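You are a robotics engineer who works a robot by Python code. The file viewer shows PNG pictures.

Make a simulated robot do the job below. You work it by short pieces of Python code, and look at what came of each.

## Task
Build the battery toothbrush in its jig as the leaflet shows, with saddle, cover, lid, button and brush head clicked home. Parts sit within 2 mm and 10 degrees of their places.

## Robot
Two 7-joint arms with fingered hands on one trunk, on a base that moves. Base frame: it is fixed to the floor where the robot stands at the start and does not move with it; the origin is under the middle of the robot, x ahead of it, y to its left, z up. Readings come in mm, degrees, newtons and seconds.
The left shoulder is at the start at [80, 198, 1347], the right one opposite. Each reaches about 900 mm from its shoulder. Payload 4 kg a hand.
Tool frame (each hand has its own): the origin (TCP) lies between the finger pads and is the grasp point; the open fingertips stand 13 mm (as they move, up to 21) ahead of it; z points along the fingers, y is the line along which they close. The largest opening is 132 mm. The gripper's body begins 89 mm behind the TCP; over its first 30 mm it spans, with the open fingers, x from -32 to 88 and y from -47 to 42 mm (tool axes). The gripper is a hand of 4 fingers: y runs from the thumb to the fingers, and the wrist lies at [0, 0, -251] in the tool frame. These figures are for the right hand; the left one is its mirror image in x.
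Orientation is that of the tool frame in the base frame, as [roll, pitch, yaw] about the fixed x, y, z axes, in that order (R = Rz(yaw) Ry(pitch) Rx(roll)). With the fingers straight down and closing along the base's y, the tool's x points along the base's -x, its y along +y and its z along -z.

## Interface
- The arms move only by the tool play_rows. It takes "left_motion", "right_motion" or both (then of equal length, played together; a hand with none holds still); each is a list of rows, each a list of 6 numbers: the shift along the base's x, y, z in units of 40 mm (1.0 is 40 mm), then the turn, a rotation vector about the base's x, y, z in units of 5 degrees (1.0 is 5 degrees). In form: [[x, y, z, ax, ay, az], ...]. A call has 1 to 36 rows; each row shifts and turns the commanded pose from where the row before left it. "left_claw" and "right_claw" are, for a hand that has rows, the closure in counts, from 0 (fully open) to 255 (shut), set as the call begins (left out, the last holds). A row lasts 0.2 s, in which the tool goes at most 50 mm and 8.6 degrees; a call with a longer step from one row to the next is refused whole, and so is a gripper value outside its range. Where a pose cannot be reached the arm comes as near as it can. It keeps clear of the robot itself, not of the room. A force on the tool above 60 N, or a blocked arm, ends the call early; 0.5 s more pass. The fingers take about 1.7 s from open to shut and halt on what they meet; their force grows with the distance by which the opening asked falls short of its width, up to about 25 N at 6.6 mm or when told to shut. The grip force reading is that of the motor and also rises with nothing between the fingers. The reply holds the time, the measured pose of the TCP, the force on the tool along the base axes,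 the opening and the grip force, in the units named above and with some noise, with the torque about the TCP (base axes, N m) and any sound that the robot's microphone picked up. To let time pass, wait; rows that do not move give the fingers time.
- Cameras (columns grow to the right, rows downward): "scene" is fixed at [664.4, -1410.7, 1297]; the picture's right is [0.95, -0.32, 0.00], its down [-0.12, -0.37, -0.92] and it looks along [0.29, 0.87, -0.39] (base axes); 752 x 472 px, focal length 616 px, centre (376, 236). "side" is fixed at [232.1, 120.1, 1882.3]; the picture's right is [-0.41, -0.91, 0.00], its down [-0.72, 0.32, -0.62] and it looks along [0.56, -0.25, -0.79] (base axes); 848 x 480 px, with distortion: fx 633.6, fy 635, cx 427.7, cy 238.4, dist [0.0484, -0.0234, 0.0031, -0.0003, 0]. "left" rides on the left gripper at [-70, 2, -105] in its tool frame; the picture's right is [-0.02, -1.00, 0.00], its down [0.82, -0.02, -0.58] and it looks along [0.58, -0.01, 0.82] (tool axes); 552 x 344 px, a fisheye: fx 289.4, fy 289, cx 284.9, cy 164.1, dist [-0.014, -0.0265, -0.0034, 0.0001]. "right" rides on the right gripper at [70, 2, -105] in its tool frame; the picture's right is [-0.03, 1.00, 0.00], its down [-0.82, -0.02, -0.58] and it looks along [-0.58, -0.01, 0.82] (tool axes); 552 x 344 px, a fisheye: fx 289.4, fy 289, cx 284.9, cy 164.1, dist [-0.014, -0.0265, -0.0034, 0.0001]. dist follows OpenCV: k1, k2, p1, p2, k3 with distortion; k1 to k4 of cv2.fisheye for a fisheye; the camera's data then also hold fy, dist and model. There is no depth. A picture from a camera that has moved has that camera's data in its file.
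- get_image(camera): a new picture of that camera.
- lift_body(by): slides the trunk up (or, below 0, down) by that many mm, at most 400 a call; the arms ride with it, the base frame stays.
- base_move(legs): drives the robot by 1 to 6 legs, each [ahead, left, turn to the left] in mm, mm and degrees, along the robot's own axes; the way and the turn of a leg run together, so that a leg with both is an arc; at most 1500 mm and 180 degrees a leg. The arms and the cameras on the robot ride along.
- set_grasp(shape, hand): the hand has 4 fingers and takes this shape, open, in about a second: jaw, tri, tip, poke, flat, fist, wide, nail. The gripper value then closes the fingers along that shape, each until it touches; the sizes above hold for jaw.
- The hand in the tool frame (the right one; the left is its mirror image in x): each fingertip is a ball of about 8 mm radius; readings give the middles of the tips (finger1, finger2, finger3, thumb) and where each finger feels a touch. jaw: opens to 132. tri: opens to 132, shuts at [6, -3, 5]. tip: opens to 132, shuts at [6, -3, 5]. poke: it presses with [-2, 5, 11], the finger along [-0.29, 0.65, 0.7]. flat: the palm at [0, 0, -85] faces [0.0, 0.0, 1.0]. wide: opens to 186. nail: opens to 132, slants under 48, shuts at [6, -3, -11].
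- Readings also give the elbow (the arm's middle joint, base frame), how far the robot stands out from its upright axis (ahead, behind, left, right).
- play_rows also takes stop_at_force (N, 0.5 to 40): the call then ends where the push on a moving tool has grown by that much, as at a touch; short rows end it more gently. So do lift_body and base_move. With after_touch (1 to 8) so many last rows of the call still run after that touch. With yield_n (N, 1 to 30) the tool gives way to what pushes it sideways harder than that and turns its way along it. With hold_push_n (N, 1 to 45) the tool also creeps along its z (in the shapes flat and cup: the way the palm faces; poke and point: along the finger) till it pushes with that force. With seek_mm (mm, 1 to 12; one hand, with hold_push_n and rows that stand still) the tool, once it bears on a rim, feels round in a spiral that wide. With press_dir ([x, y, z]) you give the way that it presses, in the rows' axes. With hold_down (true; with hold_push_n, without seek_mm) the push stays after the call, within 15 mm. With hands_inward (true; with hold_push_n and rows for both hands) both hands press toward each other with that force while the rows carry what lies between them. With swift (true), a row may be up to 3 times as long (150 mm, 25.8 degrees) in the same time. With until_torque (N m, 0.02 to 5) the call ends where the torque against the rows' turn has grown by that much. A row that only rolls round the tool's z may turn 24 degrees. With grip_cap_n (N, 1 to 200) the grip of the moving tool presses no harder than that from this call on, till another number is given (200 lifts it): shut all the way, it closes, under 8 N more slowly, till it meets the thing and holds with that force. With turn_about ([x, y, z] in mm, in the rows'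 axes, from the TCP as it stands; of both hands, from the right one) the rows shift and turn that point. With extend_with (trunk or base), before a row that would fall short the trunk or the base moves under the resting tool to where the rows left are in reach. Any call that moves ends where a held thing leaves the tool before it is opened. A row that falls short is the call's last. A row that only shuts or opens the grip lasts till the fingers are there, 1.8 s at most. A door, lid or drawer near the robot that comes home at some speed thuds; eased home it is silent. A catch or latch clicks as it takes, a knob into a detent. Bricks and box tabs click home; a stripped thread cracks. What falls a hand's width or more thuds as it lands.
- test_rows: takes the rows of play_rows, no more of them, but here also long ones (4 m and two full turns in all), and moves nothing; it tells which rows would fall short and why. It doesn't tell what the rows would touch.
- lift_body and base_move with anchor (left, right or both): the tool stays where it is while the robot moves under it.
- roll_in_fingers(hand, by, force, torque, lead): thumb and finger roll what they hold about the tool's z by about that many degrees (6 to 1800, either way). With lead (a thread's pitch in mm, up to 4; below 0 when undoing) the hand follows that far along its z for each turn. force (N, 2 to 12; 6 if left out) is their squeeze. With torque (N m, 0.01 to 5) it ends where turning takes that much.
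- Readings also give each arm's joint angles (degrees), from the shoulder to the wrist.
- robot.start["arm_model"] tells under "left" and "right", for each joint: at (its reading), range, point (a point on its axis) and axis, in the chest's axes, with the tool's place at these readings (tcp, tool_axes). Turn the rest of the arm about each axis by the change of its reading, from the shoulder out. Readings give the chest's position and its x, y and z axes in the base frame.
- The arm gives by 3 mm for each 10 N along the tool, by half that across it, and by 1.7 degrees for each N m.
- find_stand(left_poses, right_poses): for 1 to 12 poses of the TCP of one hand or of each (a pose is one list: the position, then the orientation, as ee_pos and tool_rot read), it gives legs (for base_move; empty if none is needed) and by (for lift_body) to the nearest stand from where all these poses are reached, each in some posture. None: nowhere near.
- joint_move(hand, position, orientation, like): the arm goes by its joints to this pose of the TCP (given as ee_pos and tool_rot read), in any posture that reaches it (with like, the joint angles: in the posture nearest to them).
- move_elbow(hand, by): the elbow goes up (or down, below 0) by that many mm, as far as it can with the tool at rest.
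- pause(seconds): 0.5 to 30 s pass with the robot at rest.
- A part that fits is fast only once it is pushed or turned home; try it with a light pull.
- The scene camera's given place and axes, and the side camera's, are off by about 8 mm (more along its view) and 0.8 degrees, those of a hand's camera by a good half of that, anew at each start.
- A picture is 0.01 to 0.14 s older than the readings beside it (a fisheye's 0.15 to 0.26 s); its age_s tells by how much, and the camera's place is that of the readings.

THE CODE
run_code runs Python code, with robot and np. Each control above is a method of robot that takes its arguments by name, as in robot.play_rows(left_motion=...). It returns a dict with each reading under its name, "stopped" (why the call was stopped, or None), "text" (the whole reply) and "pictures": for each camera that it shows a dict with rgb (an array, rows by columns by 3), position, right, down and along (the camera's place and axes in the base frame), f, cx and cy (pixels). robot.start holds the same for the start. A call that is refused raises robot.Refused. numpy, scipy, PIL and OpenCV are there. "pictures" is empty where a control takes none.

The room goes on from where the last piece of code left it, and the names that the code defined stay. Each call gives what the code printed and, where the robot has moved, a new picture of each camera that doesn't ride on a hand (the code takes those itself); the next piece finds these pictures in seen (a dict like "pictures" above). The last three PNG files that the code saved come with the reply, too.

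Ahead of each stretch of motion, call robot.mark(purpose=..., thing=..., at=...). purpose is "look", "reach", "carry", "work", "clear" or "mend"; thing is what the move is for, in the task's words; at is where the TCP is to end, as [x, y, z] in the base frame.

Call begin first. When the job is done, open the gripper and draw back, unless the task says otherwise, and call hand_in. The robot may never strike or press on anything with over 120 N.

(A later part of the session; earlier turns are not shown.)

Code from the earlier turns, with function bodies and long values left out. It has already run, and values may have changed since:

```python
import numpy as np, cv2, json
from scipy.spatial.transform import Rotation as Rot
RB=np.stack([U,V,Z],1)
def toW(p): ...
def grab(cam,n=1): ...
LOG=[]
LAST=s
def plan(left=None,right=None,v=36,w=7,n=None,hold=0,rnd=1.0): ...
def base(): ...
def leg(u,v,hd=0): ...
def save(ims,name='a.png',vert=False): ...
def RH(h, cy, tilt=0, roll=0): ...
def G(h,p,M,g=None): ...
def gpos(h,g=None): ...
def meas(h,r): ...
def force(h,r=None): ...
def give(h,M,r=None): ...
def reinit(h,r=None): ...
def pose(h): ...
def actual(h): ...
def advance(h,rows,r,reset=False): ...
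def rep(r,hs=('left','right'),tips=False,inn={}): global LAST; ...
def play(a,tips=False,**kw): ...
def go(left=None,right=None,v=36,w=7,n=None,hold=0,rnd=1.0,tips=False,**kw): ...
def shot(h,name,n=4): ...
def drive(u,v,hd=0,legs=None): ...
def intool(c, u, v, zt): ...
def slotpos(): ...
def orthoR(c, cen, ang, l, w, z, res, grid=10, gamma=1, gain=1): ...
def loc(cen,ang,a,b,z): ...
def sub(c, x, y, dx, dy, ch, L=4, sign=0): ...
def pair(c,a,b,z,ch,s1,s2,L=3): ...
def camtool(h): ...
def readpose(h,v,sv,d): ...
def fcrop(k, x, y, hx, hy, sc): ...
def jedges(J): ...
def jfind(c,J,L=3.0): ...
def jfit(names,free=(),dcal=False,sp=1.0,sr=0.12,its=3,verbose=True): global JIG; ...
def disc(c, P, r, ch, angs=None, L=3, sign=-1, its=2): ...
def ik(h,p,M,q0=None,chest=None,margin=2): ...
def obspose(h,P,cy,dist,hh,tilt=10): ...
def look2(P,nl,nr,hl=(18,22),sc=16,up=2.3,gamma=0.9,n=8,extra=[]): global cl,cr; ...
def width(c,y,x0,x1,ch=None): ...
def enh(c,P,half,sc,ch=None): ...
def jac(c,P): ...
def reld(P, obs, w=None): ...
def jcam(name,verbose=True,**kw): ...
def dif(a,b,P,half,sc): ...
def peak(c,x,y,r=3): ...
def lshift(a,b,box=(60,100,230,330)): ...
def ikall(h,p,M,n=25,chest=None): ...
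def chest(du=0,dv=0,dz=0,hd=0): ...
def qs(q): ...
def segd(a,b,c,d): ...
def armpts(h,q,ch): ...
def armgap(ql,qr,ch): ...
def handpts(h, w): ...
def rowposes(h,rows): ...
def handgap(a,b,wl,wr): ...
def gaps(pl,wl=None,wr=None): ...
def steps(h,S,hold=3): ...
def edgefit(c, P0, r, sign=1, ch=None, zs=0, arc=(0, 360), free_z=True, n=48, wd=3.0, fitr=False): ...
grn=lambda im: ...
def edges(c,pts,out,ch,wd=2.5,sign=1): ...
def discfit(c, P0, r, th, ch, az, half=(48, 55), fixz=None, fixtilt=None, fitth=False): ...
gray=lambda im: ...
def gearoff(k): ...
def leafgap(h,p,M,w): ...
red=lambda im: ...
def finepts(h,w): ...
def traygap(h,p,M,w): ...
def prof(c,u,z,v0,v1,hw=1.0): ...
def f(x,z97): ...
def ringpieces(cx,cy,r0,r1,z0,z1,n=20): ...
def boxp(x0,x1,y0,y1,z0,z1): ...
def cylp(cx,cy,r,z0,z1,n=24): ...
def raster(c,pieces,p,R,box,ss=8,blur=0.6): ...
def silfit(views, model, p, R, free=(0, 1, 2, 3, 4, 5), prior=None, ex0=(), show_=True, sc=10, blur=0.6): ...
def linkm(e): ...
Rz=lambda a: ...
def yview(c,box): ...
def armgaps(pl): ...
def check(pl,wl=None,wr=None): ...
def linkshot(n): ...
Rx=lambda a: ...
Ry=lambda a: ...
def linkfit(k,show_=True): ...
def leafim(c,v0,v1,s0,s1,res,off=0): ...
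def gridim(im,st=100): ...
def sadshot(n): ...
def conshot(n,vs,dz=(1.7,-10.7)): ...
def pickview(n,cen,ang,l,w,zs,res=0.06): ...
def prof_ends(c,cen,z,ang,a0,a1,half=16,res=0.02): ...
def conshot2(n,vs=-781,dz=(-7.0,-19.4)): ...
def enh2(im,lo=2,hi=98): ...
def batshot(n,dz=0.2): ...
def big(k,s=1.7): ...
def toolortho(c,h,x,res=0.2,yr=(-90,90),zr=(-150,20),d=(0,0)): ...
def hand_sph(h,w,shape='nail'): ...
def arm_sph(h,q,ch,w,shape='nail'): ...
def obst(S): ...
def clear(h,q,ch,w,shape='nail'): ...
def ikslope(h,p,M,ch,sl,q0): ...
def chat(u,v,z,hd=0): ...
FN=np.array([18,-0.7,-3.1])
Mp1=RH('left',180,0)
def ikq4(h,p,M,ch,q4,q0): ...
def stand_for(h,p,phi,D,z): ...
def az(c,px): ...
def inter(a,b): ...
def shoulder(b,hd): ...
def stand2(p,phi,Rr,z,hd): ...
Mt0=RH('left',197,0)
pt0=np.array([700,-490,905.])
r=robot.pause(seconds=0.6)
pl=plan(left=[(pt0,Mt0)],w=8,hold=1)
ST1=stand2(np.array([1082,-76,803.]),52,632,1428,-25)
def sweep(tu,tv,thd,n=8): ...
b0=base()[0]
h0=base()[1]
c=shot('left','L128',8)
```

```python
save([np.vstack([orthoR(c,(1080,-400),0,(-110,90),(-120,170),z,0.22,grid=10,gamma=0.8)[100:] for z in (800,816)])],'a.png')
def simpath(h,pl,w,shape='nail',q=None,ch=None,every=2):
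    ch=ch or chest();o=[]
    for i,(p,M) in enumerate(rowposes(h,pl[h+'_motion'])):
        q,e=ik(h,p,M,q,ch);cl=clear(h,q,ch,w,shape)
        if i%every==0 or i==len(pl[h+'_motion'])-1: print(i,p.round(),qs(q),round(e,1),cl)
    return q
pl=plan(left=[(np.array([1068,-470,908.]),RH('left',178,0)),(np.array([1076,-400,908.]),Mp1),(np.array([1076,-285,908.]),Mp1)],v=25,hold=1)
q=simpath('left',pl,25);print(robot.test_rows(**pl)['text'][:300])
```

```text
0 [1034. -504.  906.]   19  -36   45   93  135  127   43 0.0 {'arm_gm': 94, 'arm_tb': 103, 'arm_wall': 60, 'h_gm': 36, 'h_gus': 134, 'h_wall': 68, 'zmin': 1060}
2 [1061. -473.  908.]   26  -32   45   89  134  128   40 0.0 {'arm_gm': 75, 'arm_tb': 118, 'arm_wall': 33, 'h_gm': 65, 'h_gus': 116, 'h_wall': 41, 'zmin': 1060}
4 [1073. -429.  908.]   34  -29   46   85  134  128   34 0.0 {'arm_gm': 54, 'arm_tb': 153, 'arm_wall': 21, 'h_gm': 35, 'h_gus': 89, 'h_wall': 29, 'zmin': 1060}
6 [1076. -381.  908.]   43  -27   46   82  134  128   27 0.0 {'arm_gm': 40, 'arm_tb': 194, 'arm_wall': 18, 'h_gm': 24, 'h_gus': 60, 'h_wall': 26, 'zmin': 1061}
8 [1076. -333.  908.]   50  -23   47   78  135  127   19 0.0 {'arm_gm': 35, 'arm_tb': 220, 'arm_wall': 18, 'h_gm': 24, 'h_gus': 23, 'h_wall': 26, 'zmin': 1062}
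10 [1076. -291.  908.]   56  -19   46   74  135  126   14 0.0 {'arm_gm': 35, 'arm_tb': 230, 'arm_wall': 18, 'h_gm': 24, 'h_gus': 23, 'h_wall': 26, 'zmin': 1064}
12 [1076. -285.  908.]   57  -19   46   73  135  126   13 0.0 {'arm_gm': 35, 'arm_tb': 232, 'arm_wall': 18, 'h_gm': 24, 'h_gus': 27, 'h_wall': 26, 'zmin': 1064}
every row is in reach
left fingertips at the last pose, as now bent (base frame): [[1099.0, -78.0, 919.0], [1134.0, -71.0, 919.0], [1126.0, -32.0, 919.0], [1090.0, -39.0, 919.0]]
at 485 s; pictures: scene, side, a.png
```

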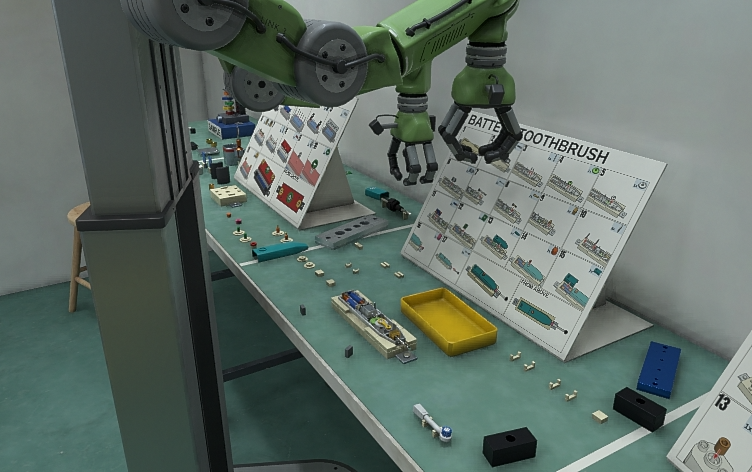

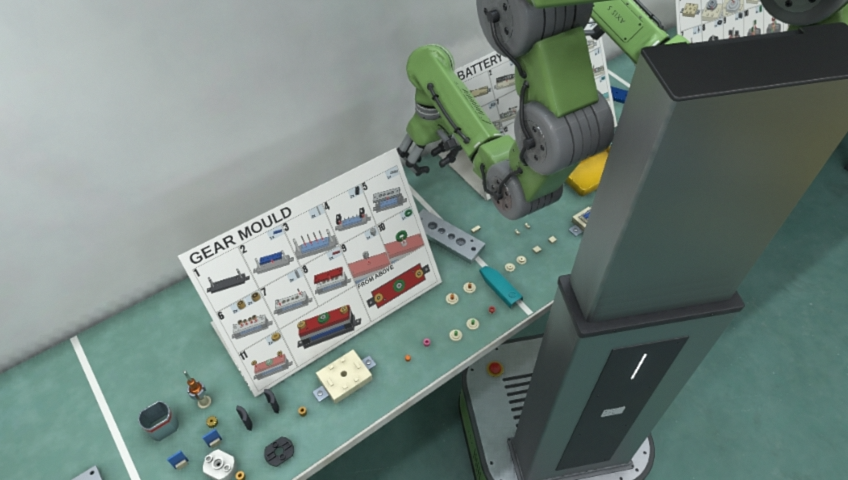

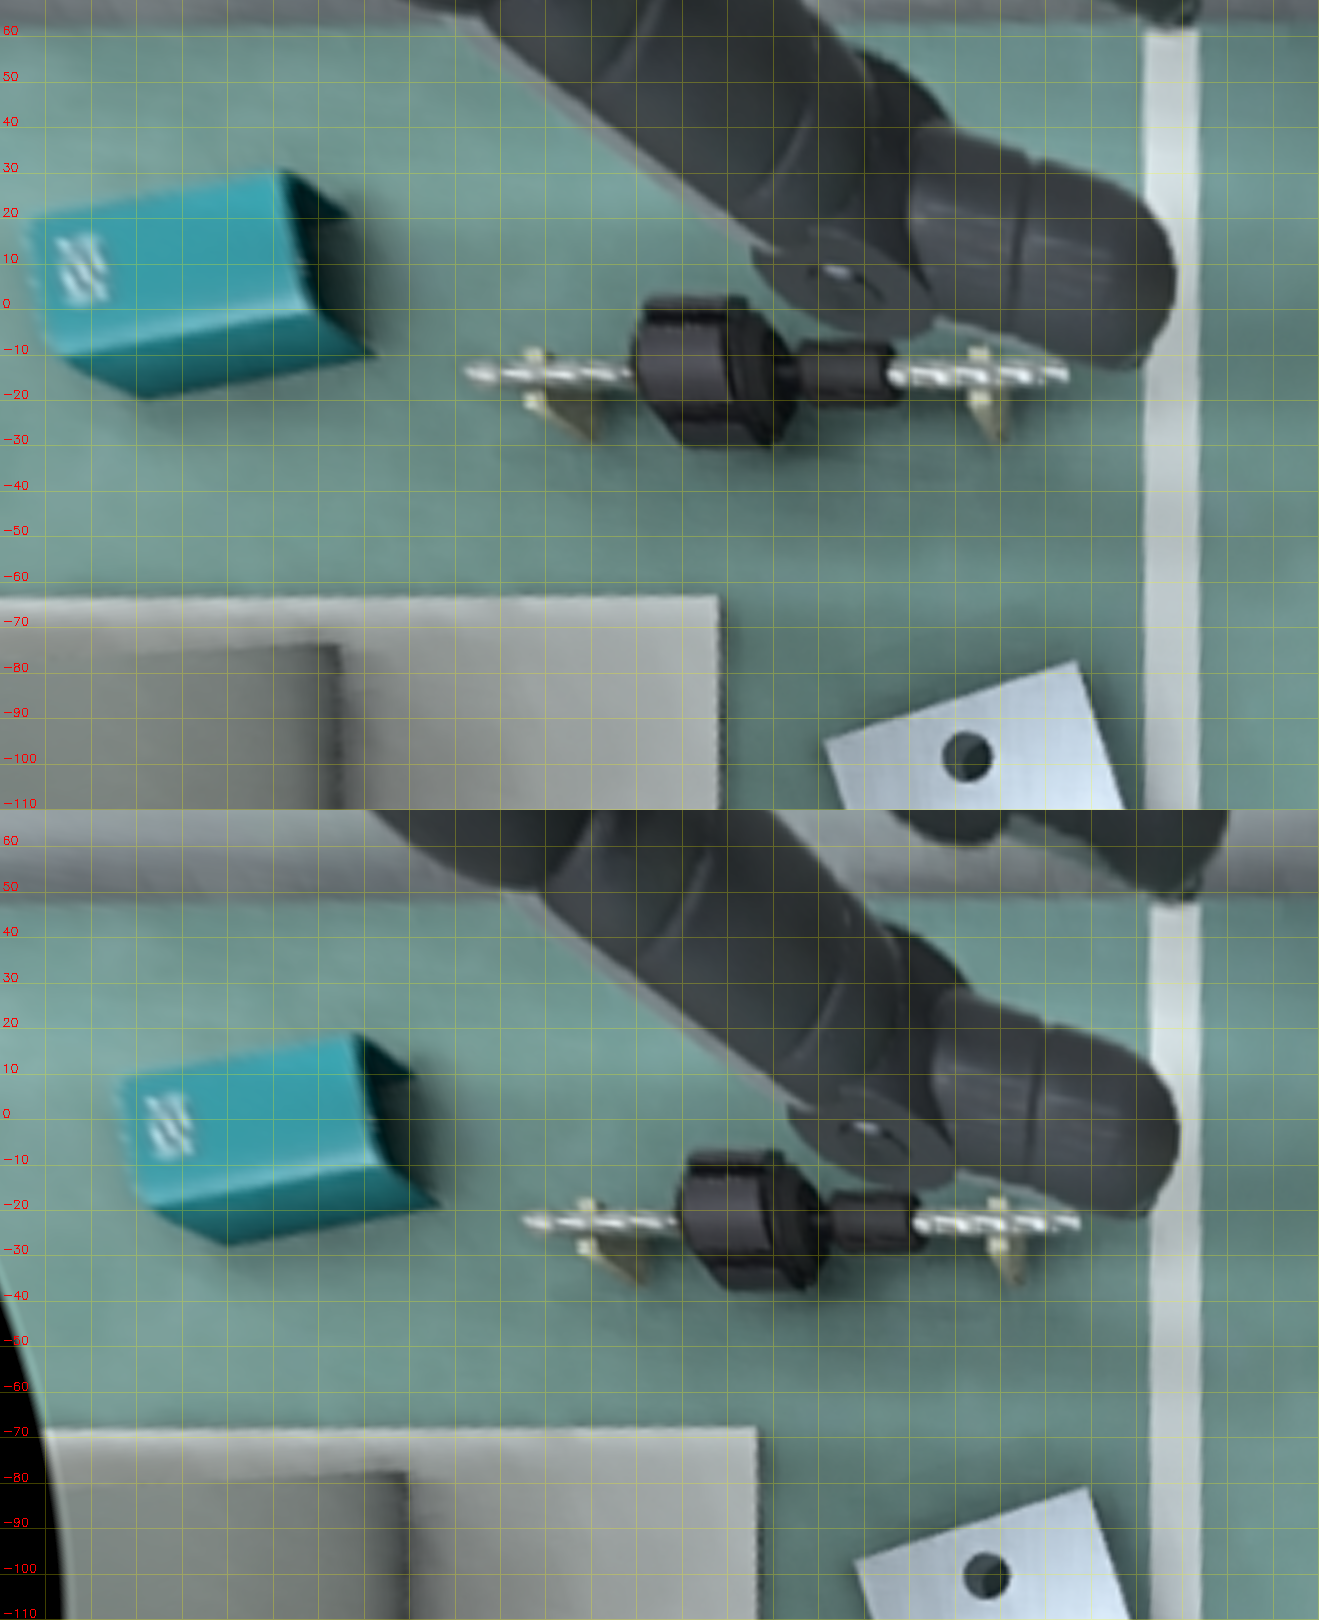

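```python
sc=grab('scene',6)
for px in ((353,202),(345,176),(337,152)):
    o,d=az(sc,(px[0]+1.4,px[1]+1));print((o+d*(-305-o[1])/d[1]).round())
play(pl,stop_at_force=None) if False else play(pl)
print(clear('left',LAST['left_joint angles'],chest(),25),base())
c=shot('left','L129',8);save([big('L129',2.6)],'a.png')
save([orthoR(c,(1081.6,-284),0,(-45,70),(-60,60),z,0.16,grid=10,gamma=0.8) for z in (800,816)],'b.png')
```

```text
[1014. -305.  796.]
[ 994. -305.  864.]
[ 975. -305.  924.]
t 487.9 stopped None []
  left G [1058.81 -283.37  911.03] ypr [ 0.  -0.   0.1] inn [1.1, 1.3, -0.1] F [ 0.6  0.4 -0.5] T [ 0.    0.02 -0.01] w 22.7 g 0.1 q [ 57 -18  45  74 135 126  13] touch None
{'arm_gm': 35, 'arm_tb': 232, 'arm_wall': 18, 'h_gm': 24, 'h_gus': 28, 'h_wall': 25, 'zmin': 1064} (array([ 614.42, -623.37, 1428.  ]), np.float64(-24.909153968450067))
at 488 s; pictures: scene, side, a.png, b.png
```

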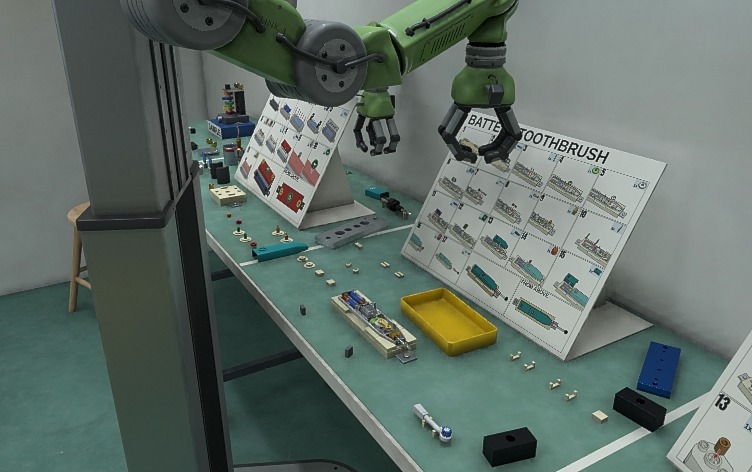

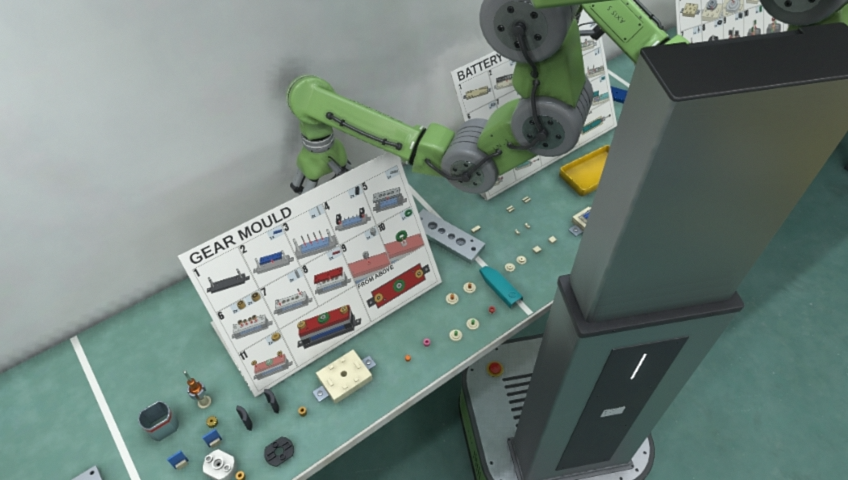

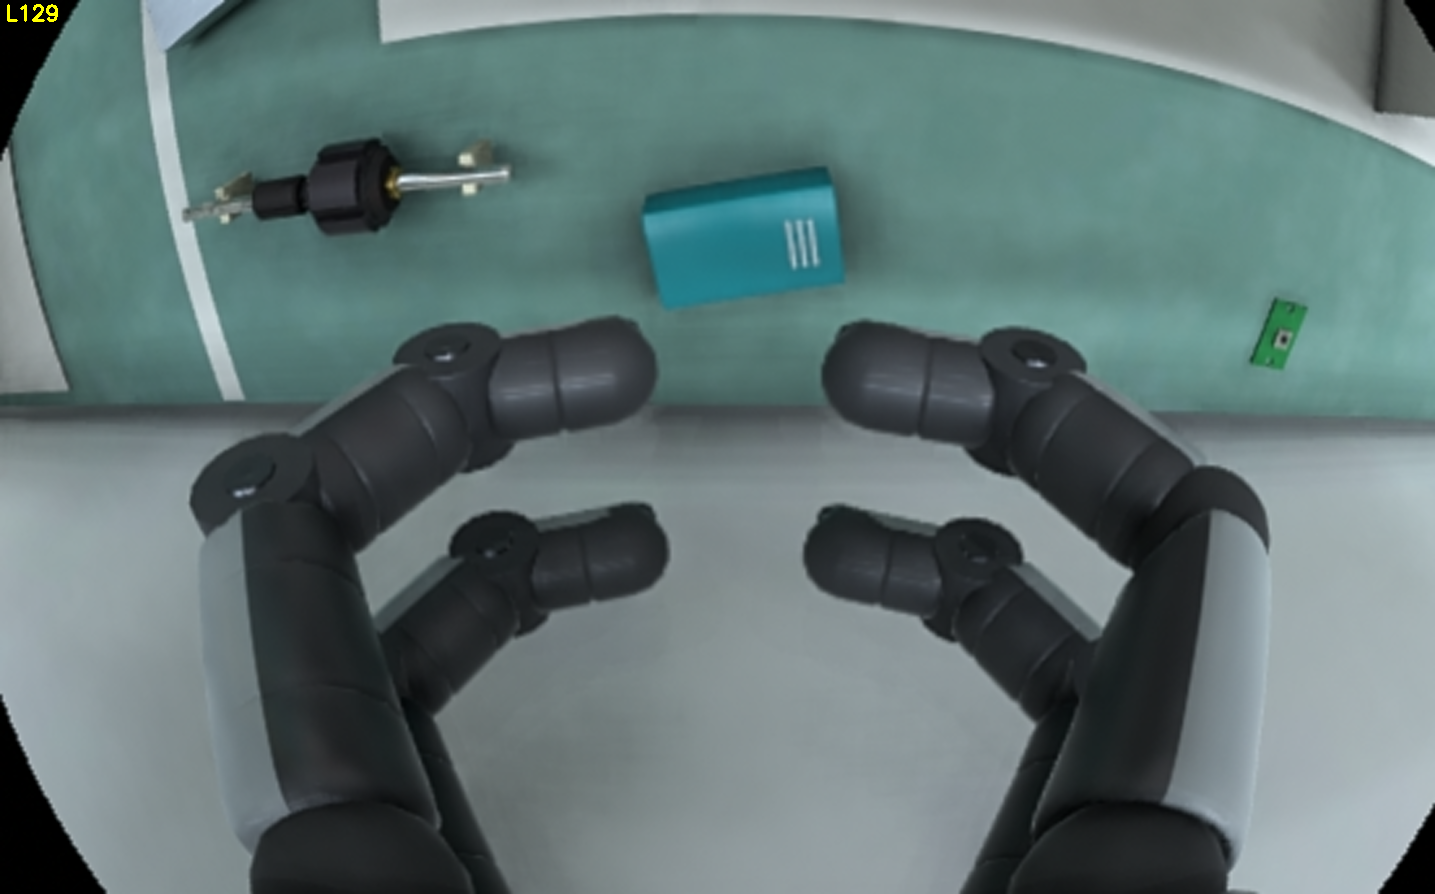

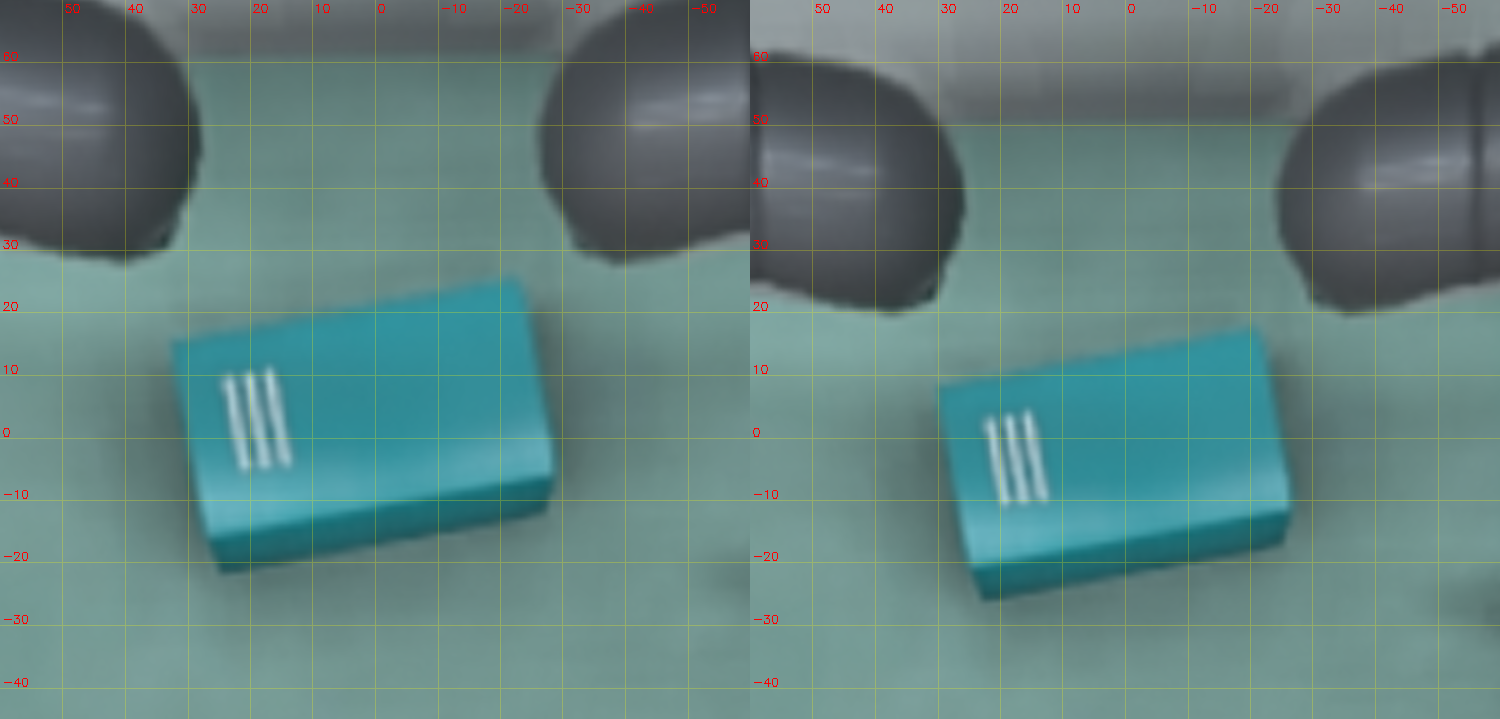

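```python
save([orthoR(c,(1106,-76),0,(-25,42),(-25,25),801.5,0.08,grid=5,gamma=0.8)],'a.png')
pl=plan(left=[(np.array([1077,-130,908.]),Mp1),(np.array([1079,-78,895.]),RH('left',178,0))],v=28,hold=1)
q=simpath('left',pl,25);print(robot.test_rows(**pl)['text'][:100])
```

```text
0 [1077. -278.  908.]   58  -17   45   73  135  126   12 0.0 {'arm_gm': 35, 'arm_tb': 234, 'arm_wall': 17, 'h_gm': 25, 'h_gus': 32, 'h_wall': 25, 'zmin': 1064}
2 [1077. -232.  908.]   63  -11   44   68  136  125    8 0.0 {'arm_gm': 34, 'arm_tb': 251, 'arm_wall': 17, 'h_gm': 25, 'h_gus': 70, 'h_wall': 25, 'zmin': 1067}
4 [1077. -180.  908.]   69   -3   41   61  138  122    4 0.0 {'arm_gm': 30, 'arm_tb': 263, 'arm_wall': 17, 'h_gm': 25, 'h_gus': 97, 'h_wall': 25, 'zmin': 1073}
6 [1077. -129.  906.]   73    6   36   54  140  118    1 0.0 {'arm_gm': 30, 'arm_tb': 279, 'arm_wall': 17, 'h_gm': 26, 'h_gus': 64, 'h_wall': 25, 'zmin': 1081}
8 [1079.  -84.  897.]   77   17   29   45  144  112    0 0.0 {'arm_gm': 33, 'arm_tb': 300, 'arm_wall': 15, 'h_gm': 32, 'h_gus': 27, 'h_wall': 23, 'zmin': 1088}
10 [1079.  -78.  895.]   77   19   28   44  144  110    0 0.0 {'arm_gm': 34, 'arm_tb': 304, 'arm_wall': 15, 'h_gm': 33, 'h_gus': 24, 'h_wall': 23, 'zmin': 1089}
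every row is in reach
left fingertips at the last pose, as now bent (base frame): [[1057.0, 125.0, 9
at 488 s; pictures: scene, side, a.png
```

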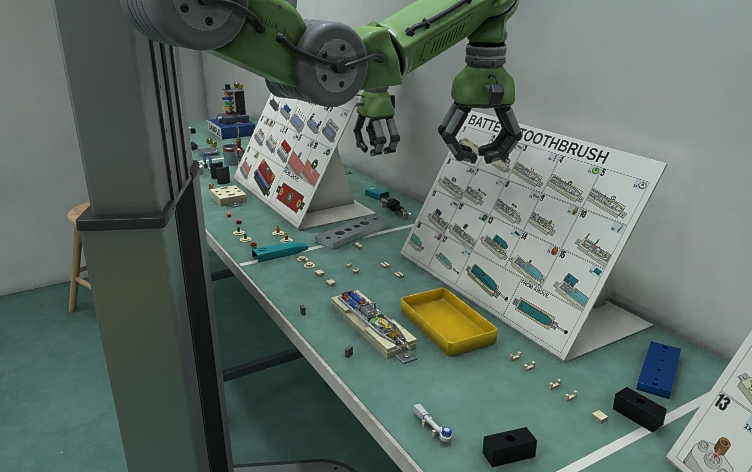

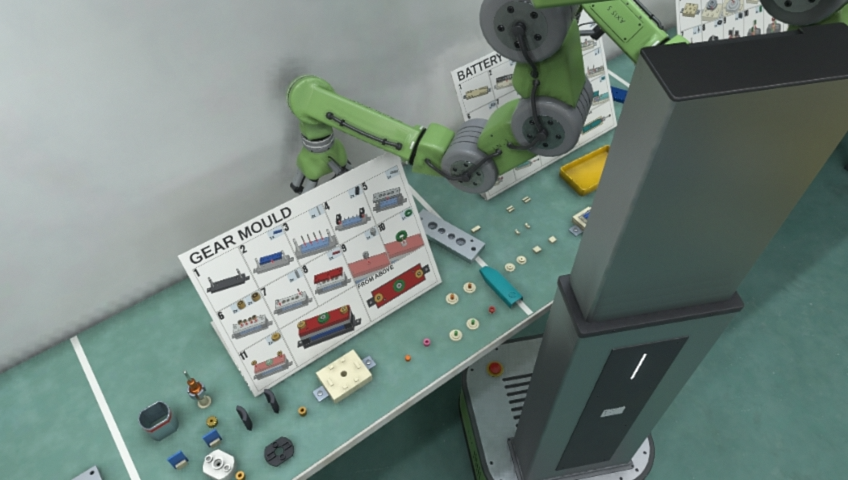

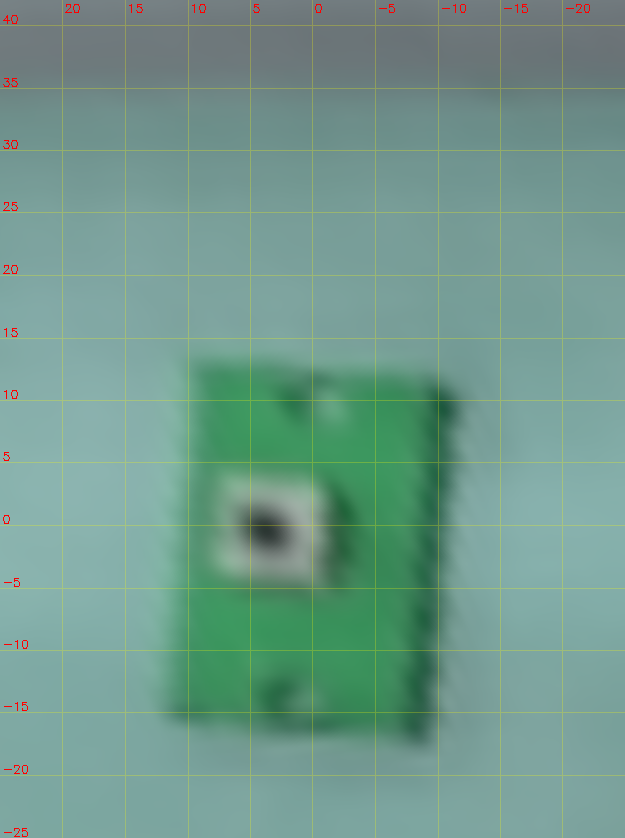

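```python
Mp2=RH('left',176.5,0)
pl=plan(left=[(np.array([1077,-130,908.]),Mp1),(np.array([1079,-75,895.]),Mp2)],v=28,hold=1)
play(pl);print(clear('left',LAST['left_joint angles'],chest(),25),base())
q,e=ikq4('left',*pose('left'),chest(),8,LAST['left_joint angles']);P=armpts('left',q,chest());P0=armpts('left',LAST['left_joint angles'],chest());print(qs(q),P[3],P0[3])
c=shot('left','L130',8);save([big('L130',2.6)],'a.png')
save([orthoR(c,(1104,-75),0,(-25,45),(-25,25),801.6,0.08,grid=5,gamma=0.8)],'b.png')
```

```text
t 490.3 stopped None []
  left G [1061.17  -73.04  898.46] ypr [-3.5 -0.  -0. ] inn [-0.9, -0.7, 0.1] F [0.6 1.1 1.2] T [ 0.01 -0.03 -0.04] w 22.7 g 0.1 q [ 78  19  28  44 144 110  -2] touch None
{'arm_gm': 33, 'arm_tb': 305, 'arm_wall': 15, 'h_gm': 33, 'h_gus': 21, 'h_wall': 23, 'zmin': 1089} (array([ 616.23, -621.6 , 1427.4 ]), np.float64(-24.909153968450067))
  77   15   56    8  152   94    6 [ 901.18 -306.3  1242.65] [ 893.21 -315.95 1178.89]
at 490 s; pictures: scene, side, a.png, b.png
```

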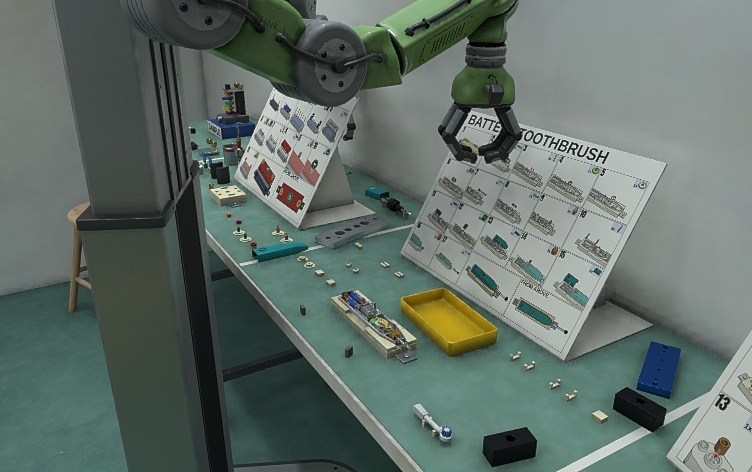

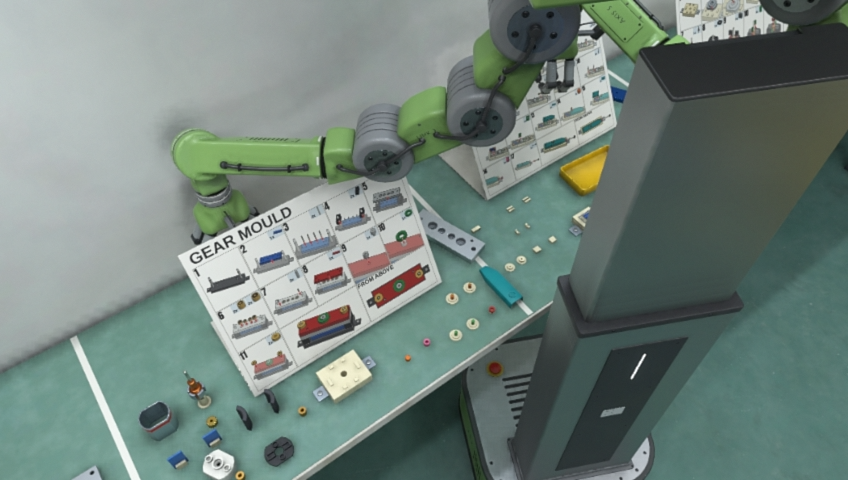

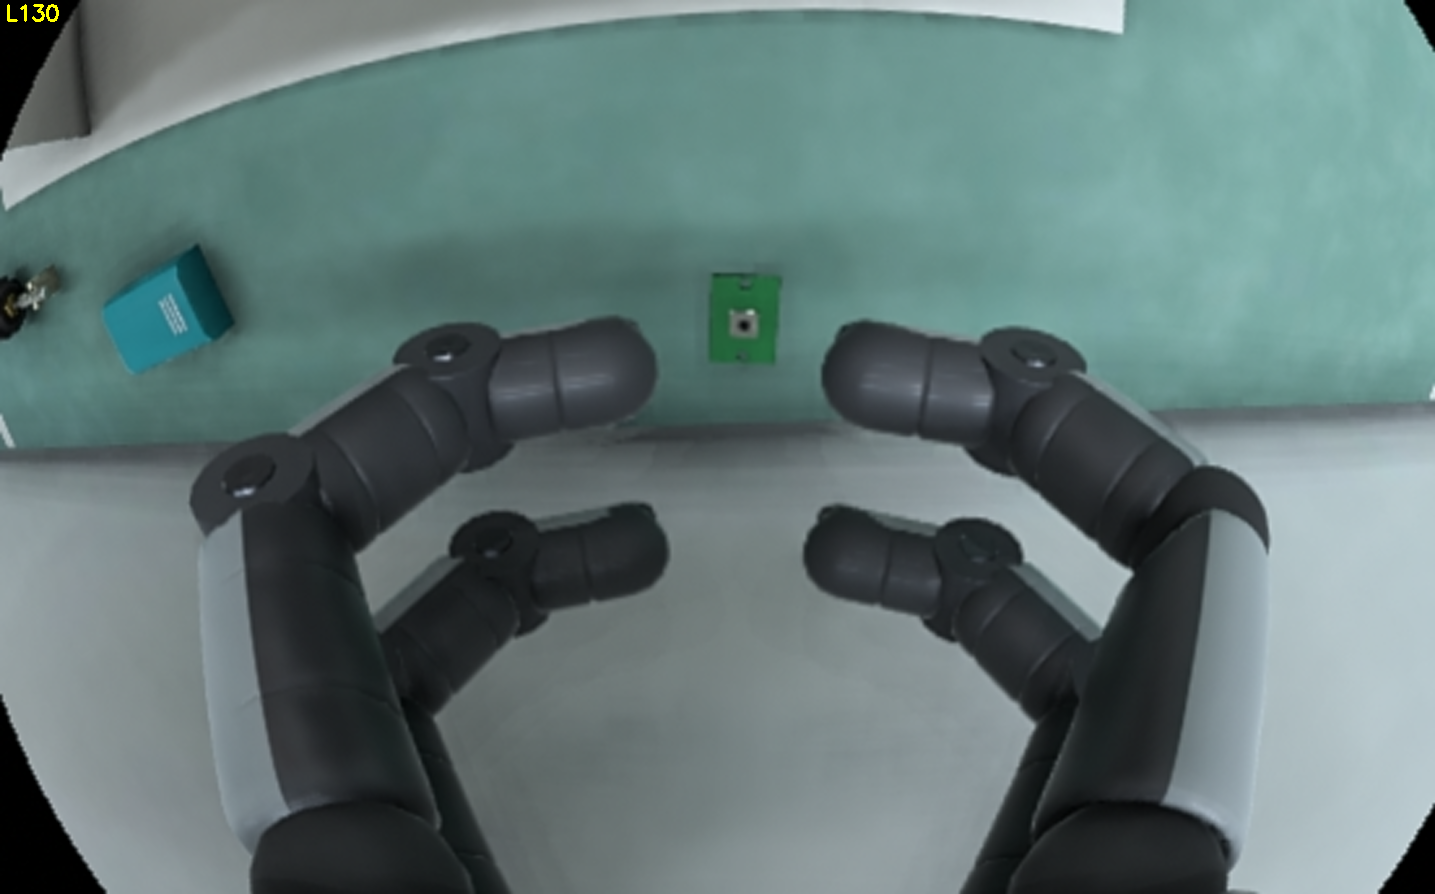

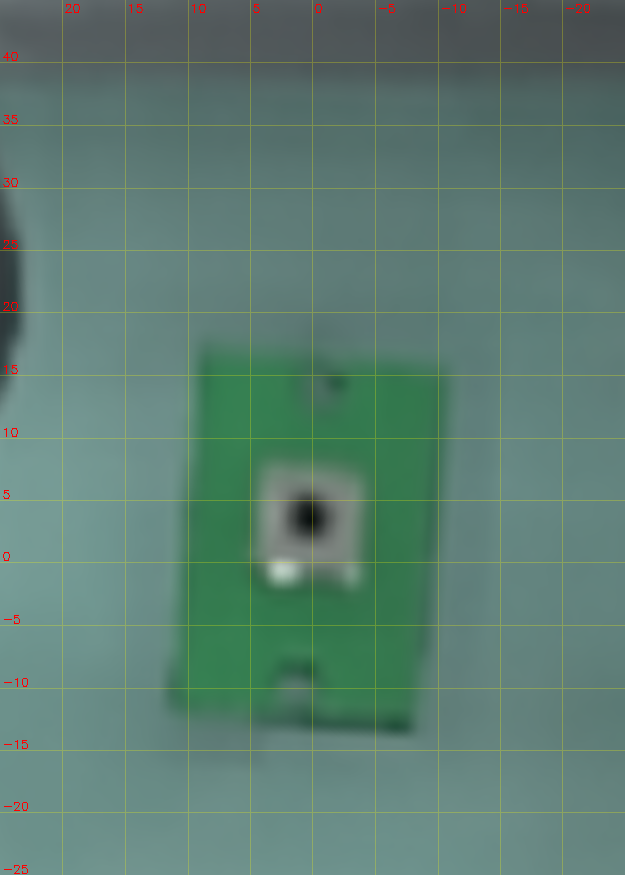

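```python
r=robot.move_elbow(hand='left',by=66);reinit('left',r);rep(r,['left']);print(r['text'].split('\n')[-3:]);print(clear('left',LAST['left_joint angles'],chest(),25),base())
Mp2=RH('left',175,0);PB=np.array([1101,-74.1,800.])
pl=plan(left=[G('left',PB+[0,0,60],Mp2,FN),G('left',PB+[0,0,22],Mp2,FN)],v=14,hold=2)
q=simpath('left',pl,25);print(robot.test_rows(**pl)['text'][:100])
```

```text
t 491.4 stopped None []
  left G [1060.42  -73.44  898.39] ypr [-3.3 -0.  -0. ] inn None F [-0.3 -0.5  0. ] T [ 0.05 -0.02  0.03] w 22.7 g 0.1 q [ 78  19  28  44 144 110  -2] touch None
['stands out: [462.0, 275.0, 771.0, 317.0]', 'chest position: [732.0, -480.0, 1427.4]', 'chest axes: [[0.9747, -0.2234, -0.0011], [0.2234, 0.9747, -0.0019], [0.0015, 0.0016, 1.0]]']
{'arm_gm': 33, 'arm_tb': 305, 'arm_wall': 15, 'h_gm': 33, 'h_gus': 21, 'h_wall': 23, 'zmin': 1089} (array([ 616.21, -621.7 , 1427.4 ]), np.float64(-24.909153968450067))
0 [1079.  -75.  892.]   77   19   28   44  144  110   -1 0.0 {'arm_gm': 32, 'arm_tb': 304, 'arm_wall': 15, 'h_gm': 34, 'h_gus': 21, 'h_wall': 23, 'zmin': 1087}
2 [1081.  -74.  870.]   77   22   23   42  147  104    0 0.0 {'arm_gm': 24, 'arm_tb': 305, 'arm_wall': 13, 'h_gm': 48, 'h_gus': 19, 'h_wall': 21, 'zmin': 1073}
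4 [1083.  -73.  844.]   77   25   18   38  150   98    3 0.0 {'arm_gm': 16, 'arm_tb': 307, 'arm_wall': 11, 'h_gm': 62, 'h_gus': 16, 'h_wall': 19, 'zmin': 1048}
6 [1083.  -73.  822.]   77   29   13   35  153   91    6 0.0 {'arm_gm': 10, 'arm_tb': 310, 'arm_wall': 11, 'h_gm': 64, 'h_gus': 13, 'h_wall': 19, 'zmin': 1025}
8 [1083.  -73.  819.]   77   30   12   34  153   90    6 0.0 {'arm_gm': 9, 'arm_tb': 310, 'arm_wall': 11, 'h_gm': 64, 'h_gus': 12, 'h_wall': 19, 'zmin': 1022}
9 [1083.  -73.  819.]   77   30   12   34  153   90    6 0.0 {'arm_gm': 9, 'arm_tb': 310, 'arm_wall': 11, 'h_gm': 64, 'h_gus': 12, 'h_wall': 19, 'zmin': 1022}
every row is in reach
left fingertips at the last pose, as now bent (base frame): [[1060.0, 131.0, 8
at 491 s; pictures: scene, side
```

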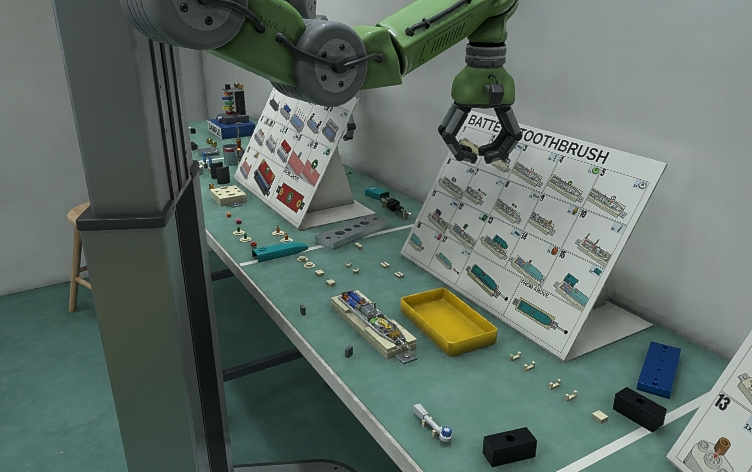

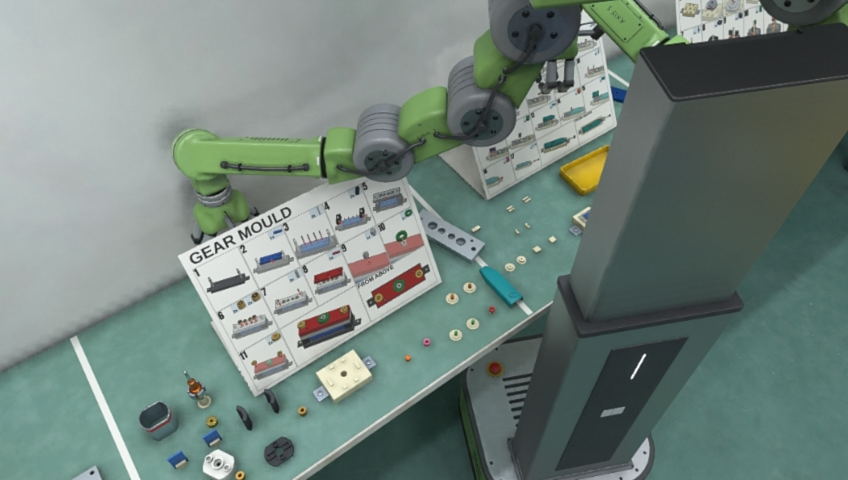

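```python
print(r['text']);print(r.keys())
```

```text
time: 491.4
left_ee_pos: [1069.3, 150.8, 895.0]
left_tool_rot: [180.0, 0.0, 8.6]
left_ft_force: [-0.2, -0.6, 0.0]
left_ft_torque: [0.05, -0.01, 0.03]
left_width: 22.7
left_grip_force: 0.1
left_shape: nail
left_fingertips: [[-18.3, 19.1, -11.5], [17.5, 20.0, -10.8], [17.8, -19.3, -10.6], [-18.9, -21.2, -11.1]]
left_joint angles: [77.5, 19.0, 27.7, 44.0, 144.4, 110.2, -1.5]
left_elbow: [936.6, -129.8, 1177.7]
right_ee_pos: [1117.8, -556.1, 1024.6]
right_tool_rot: [179.8, 2.6, -103.1]
right_ft_force: [0.4, -0.9, 0.1]
right_ft_torque: [0.0, 0.0, -0.01]
right_width: 9.4
right_grip_force: 0.0
right_shape: nail
right_fingertips: [[18.2, 12.5, -11.5], [-18.1, 13.5, -10.9], [-19.0, -12.5, -10.5], [17.9, -12.6, -10.6]]
right_joint angles: [-32.4, -27.8, 79.1, 59.5, 127.6, 141.1, -21.4]
right_elbow: [831.7, -667.5, 1203.9]
trunk travel left (down, up): [-837.0, 3.0]
robot x, y, heading: [729.1, -484.4, -12.7]
stands out: [462.0, 275.0, 771.0, 317.0]
chest position: [732.0, -480.0, 1427.4]
chest axes: [[0.9747, -0.2234, -0.0011], [0.2234, 0.9747, -0.0019], [0.0015, 0.0016, 1.0]]
dict_keys(['stopped', 'text', 'time', 'left_ee_pos', 'left_tool_rot', 'left_ft_force', 'left_ft_torque', 'left_width', 'left_grip_force', 'left_shape', 'left_fingertips', 'left_joint angles', 'left_elbow', 'right_ee_pos', 'right_tool_rot', 'right_ft_force', 'right_ft_torque', 'right_width', 'right_grip_force', 'right_shape', 'right_fingertips', 'right_joint angles', 'right_elbow', 'trunk travel left (down, up)', 'robot x, y, heading', 'stands out', 'chest position', 'chest axes', 'pictures'])
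at 491 s; pictures: none, as the robot has not moved
```

```python
ch=chest();q0=np.array(LAST['left_joint angles'])
pH=np.array([1079,-74,850.]);qH,e=ikq4('left',pH,Mp2,ch,7,q0);print(qH.round(1),e)
for t in np.linspace(0,1,7):
    q=q0+(qH-q0)*t;P=armpts('left',q,ch);print(P[-1].round(),clear('left',q,ch,25))
q=qH
for z in (835,820,803):
    q,e=ik('left',np.array([1083,-72.5,z]),Mp2,q,ch);print(z,qs(q),clear('left',q,ch,25))
```

```text
[ 77.4  21.2  43.7   7.  155.3  85.1   7.8] 8.050560201468746e-13
[1079.  -73.  895.] {'arm_gm': 33, 'arm_tb': 305, 'arm_wall': 15, 'h_gm': 33, 'h_gus': 21, 'h_wall': 23, 'zmin': 1089}
[1080.  -71.  886.] {'arm_gm': 35, 'arm_tb': 308, 'arm_wall': 13, 'h_gm': 39, 'h_gus': 20, 'h_wall': 21, 'zmin': 1090}
[1081.  -69.  878.] {'arm_gm': 38, 'arm_tb': 311, 'arm_wall': 12, 'h_gm': 43, 'h_gus': 19, 'h_wall': 20, 'zmin': 1082}
[1081.  -69.  870.] {'arm_gm': 41, 'arm_tb': 315, 'arm_wall': 11, 'h_gm': 47, 'h_gus': 18, 'h_wall': 20, 'zmin': 1074}
[1081.  -69.  863.] {'arm_gm': 45, 'arm_tb': 318, 'arm_wall': 12, 'h_gm': 51, 'h_gus': 17, 'h_wall': 20, 'zmin': 1067}
[1080.  -71.  856.] {'arm_gm': 45, 'arm_tb': 321, 'arm_wall': 13, 'h_gm': 54, 'h_gus': 15, 'h_wall': 21, 'zmin': 1060}
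[1079.  -74.  850.] {'arm_gm': 44, 'arm_tb': 323, 'arm_wall': 15, 'h_gm': 56, 'h_gus': 14, 'h_wall': 23, 'zmin': 1053}
835   77   25   37    7  156   82    9 {'arm_gm': 37, 'arm_tb': 325, 'arm_wall': 11, 'h_gm': 63, 'h_gus': 15, 'h_wall': 19, 'zmin': 1038}
820   77   29   30    8  158   79   10 {'arm_gm': 28, 'arm_tb': 326, 'arm_wall': 11, 'h_gm': 64, 'h_gus': 12, 'h_wall': 19, 'zmin': 1023}
803   77   34   22    9  159   75   12 {'arm_gm': 20, 'arm_tb': 329, 'arm_wall': 11, 'h_gm': 68, 'h_gus': 10, 'h_wall': 19, 'zmin': 1006}
at 491 s; pictures: none, as the robot has not moved
```

```python
def rpy(M): return [float(x) for x in Rot.from_matrix(RB@M).as_euler('xyz',degrees=True)]
print(rpy(Mp2))
r=robot.joint_move(hand='left',position=[float(x) for x in toW(pH)],orientation=rpy(Mp2),like=[float(x) for x in qH])
reinit('left',r);rep(r,['left']);print(clear('left',LAST['left_joint angles'],chest(),25),base())
c=shot('left','L131',8);save([big('L131',2.6)],'a.png')
save([orthoR(c,(1106,-74.5),0,(-25,42),(-25,25),801.6,0.08,grid=5,gamma=0.8)],'b.png');print(gpos('left',FN))
```

```text
[180.0, 0.0, 6.999999999999997]
t 492.9 stopped None []
  left G [1060.98  -70.78  852.4 ] ypr [-5.1 -0.1 -0. ] inn None F [-0.1 -0.2  0.2] T [ 0.03 -0.01  0.02] w 22.7 g 0.1 q [ 78  24  19  38 150  98   2] touch None
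{'arm_gm': 20, 'arm_tb': 309, 'arm_wall': 16, 'h_gm': 55, 'h_gus': 12, 'h_wall': 24, 'zmin': 1052} (array([ 614.2, -622.5, 1429.4]), np.float64(-24.909153968450067))
[1096.84  -73.95  852.33]
at 493 s; pictures: scene, side, a.png, b.png
```

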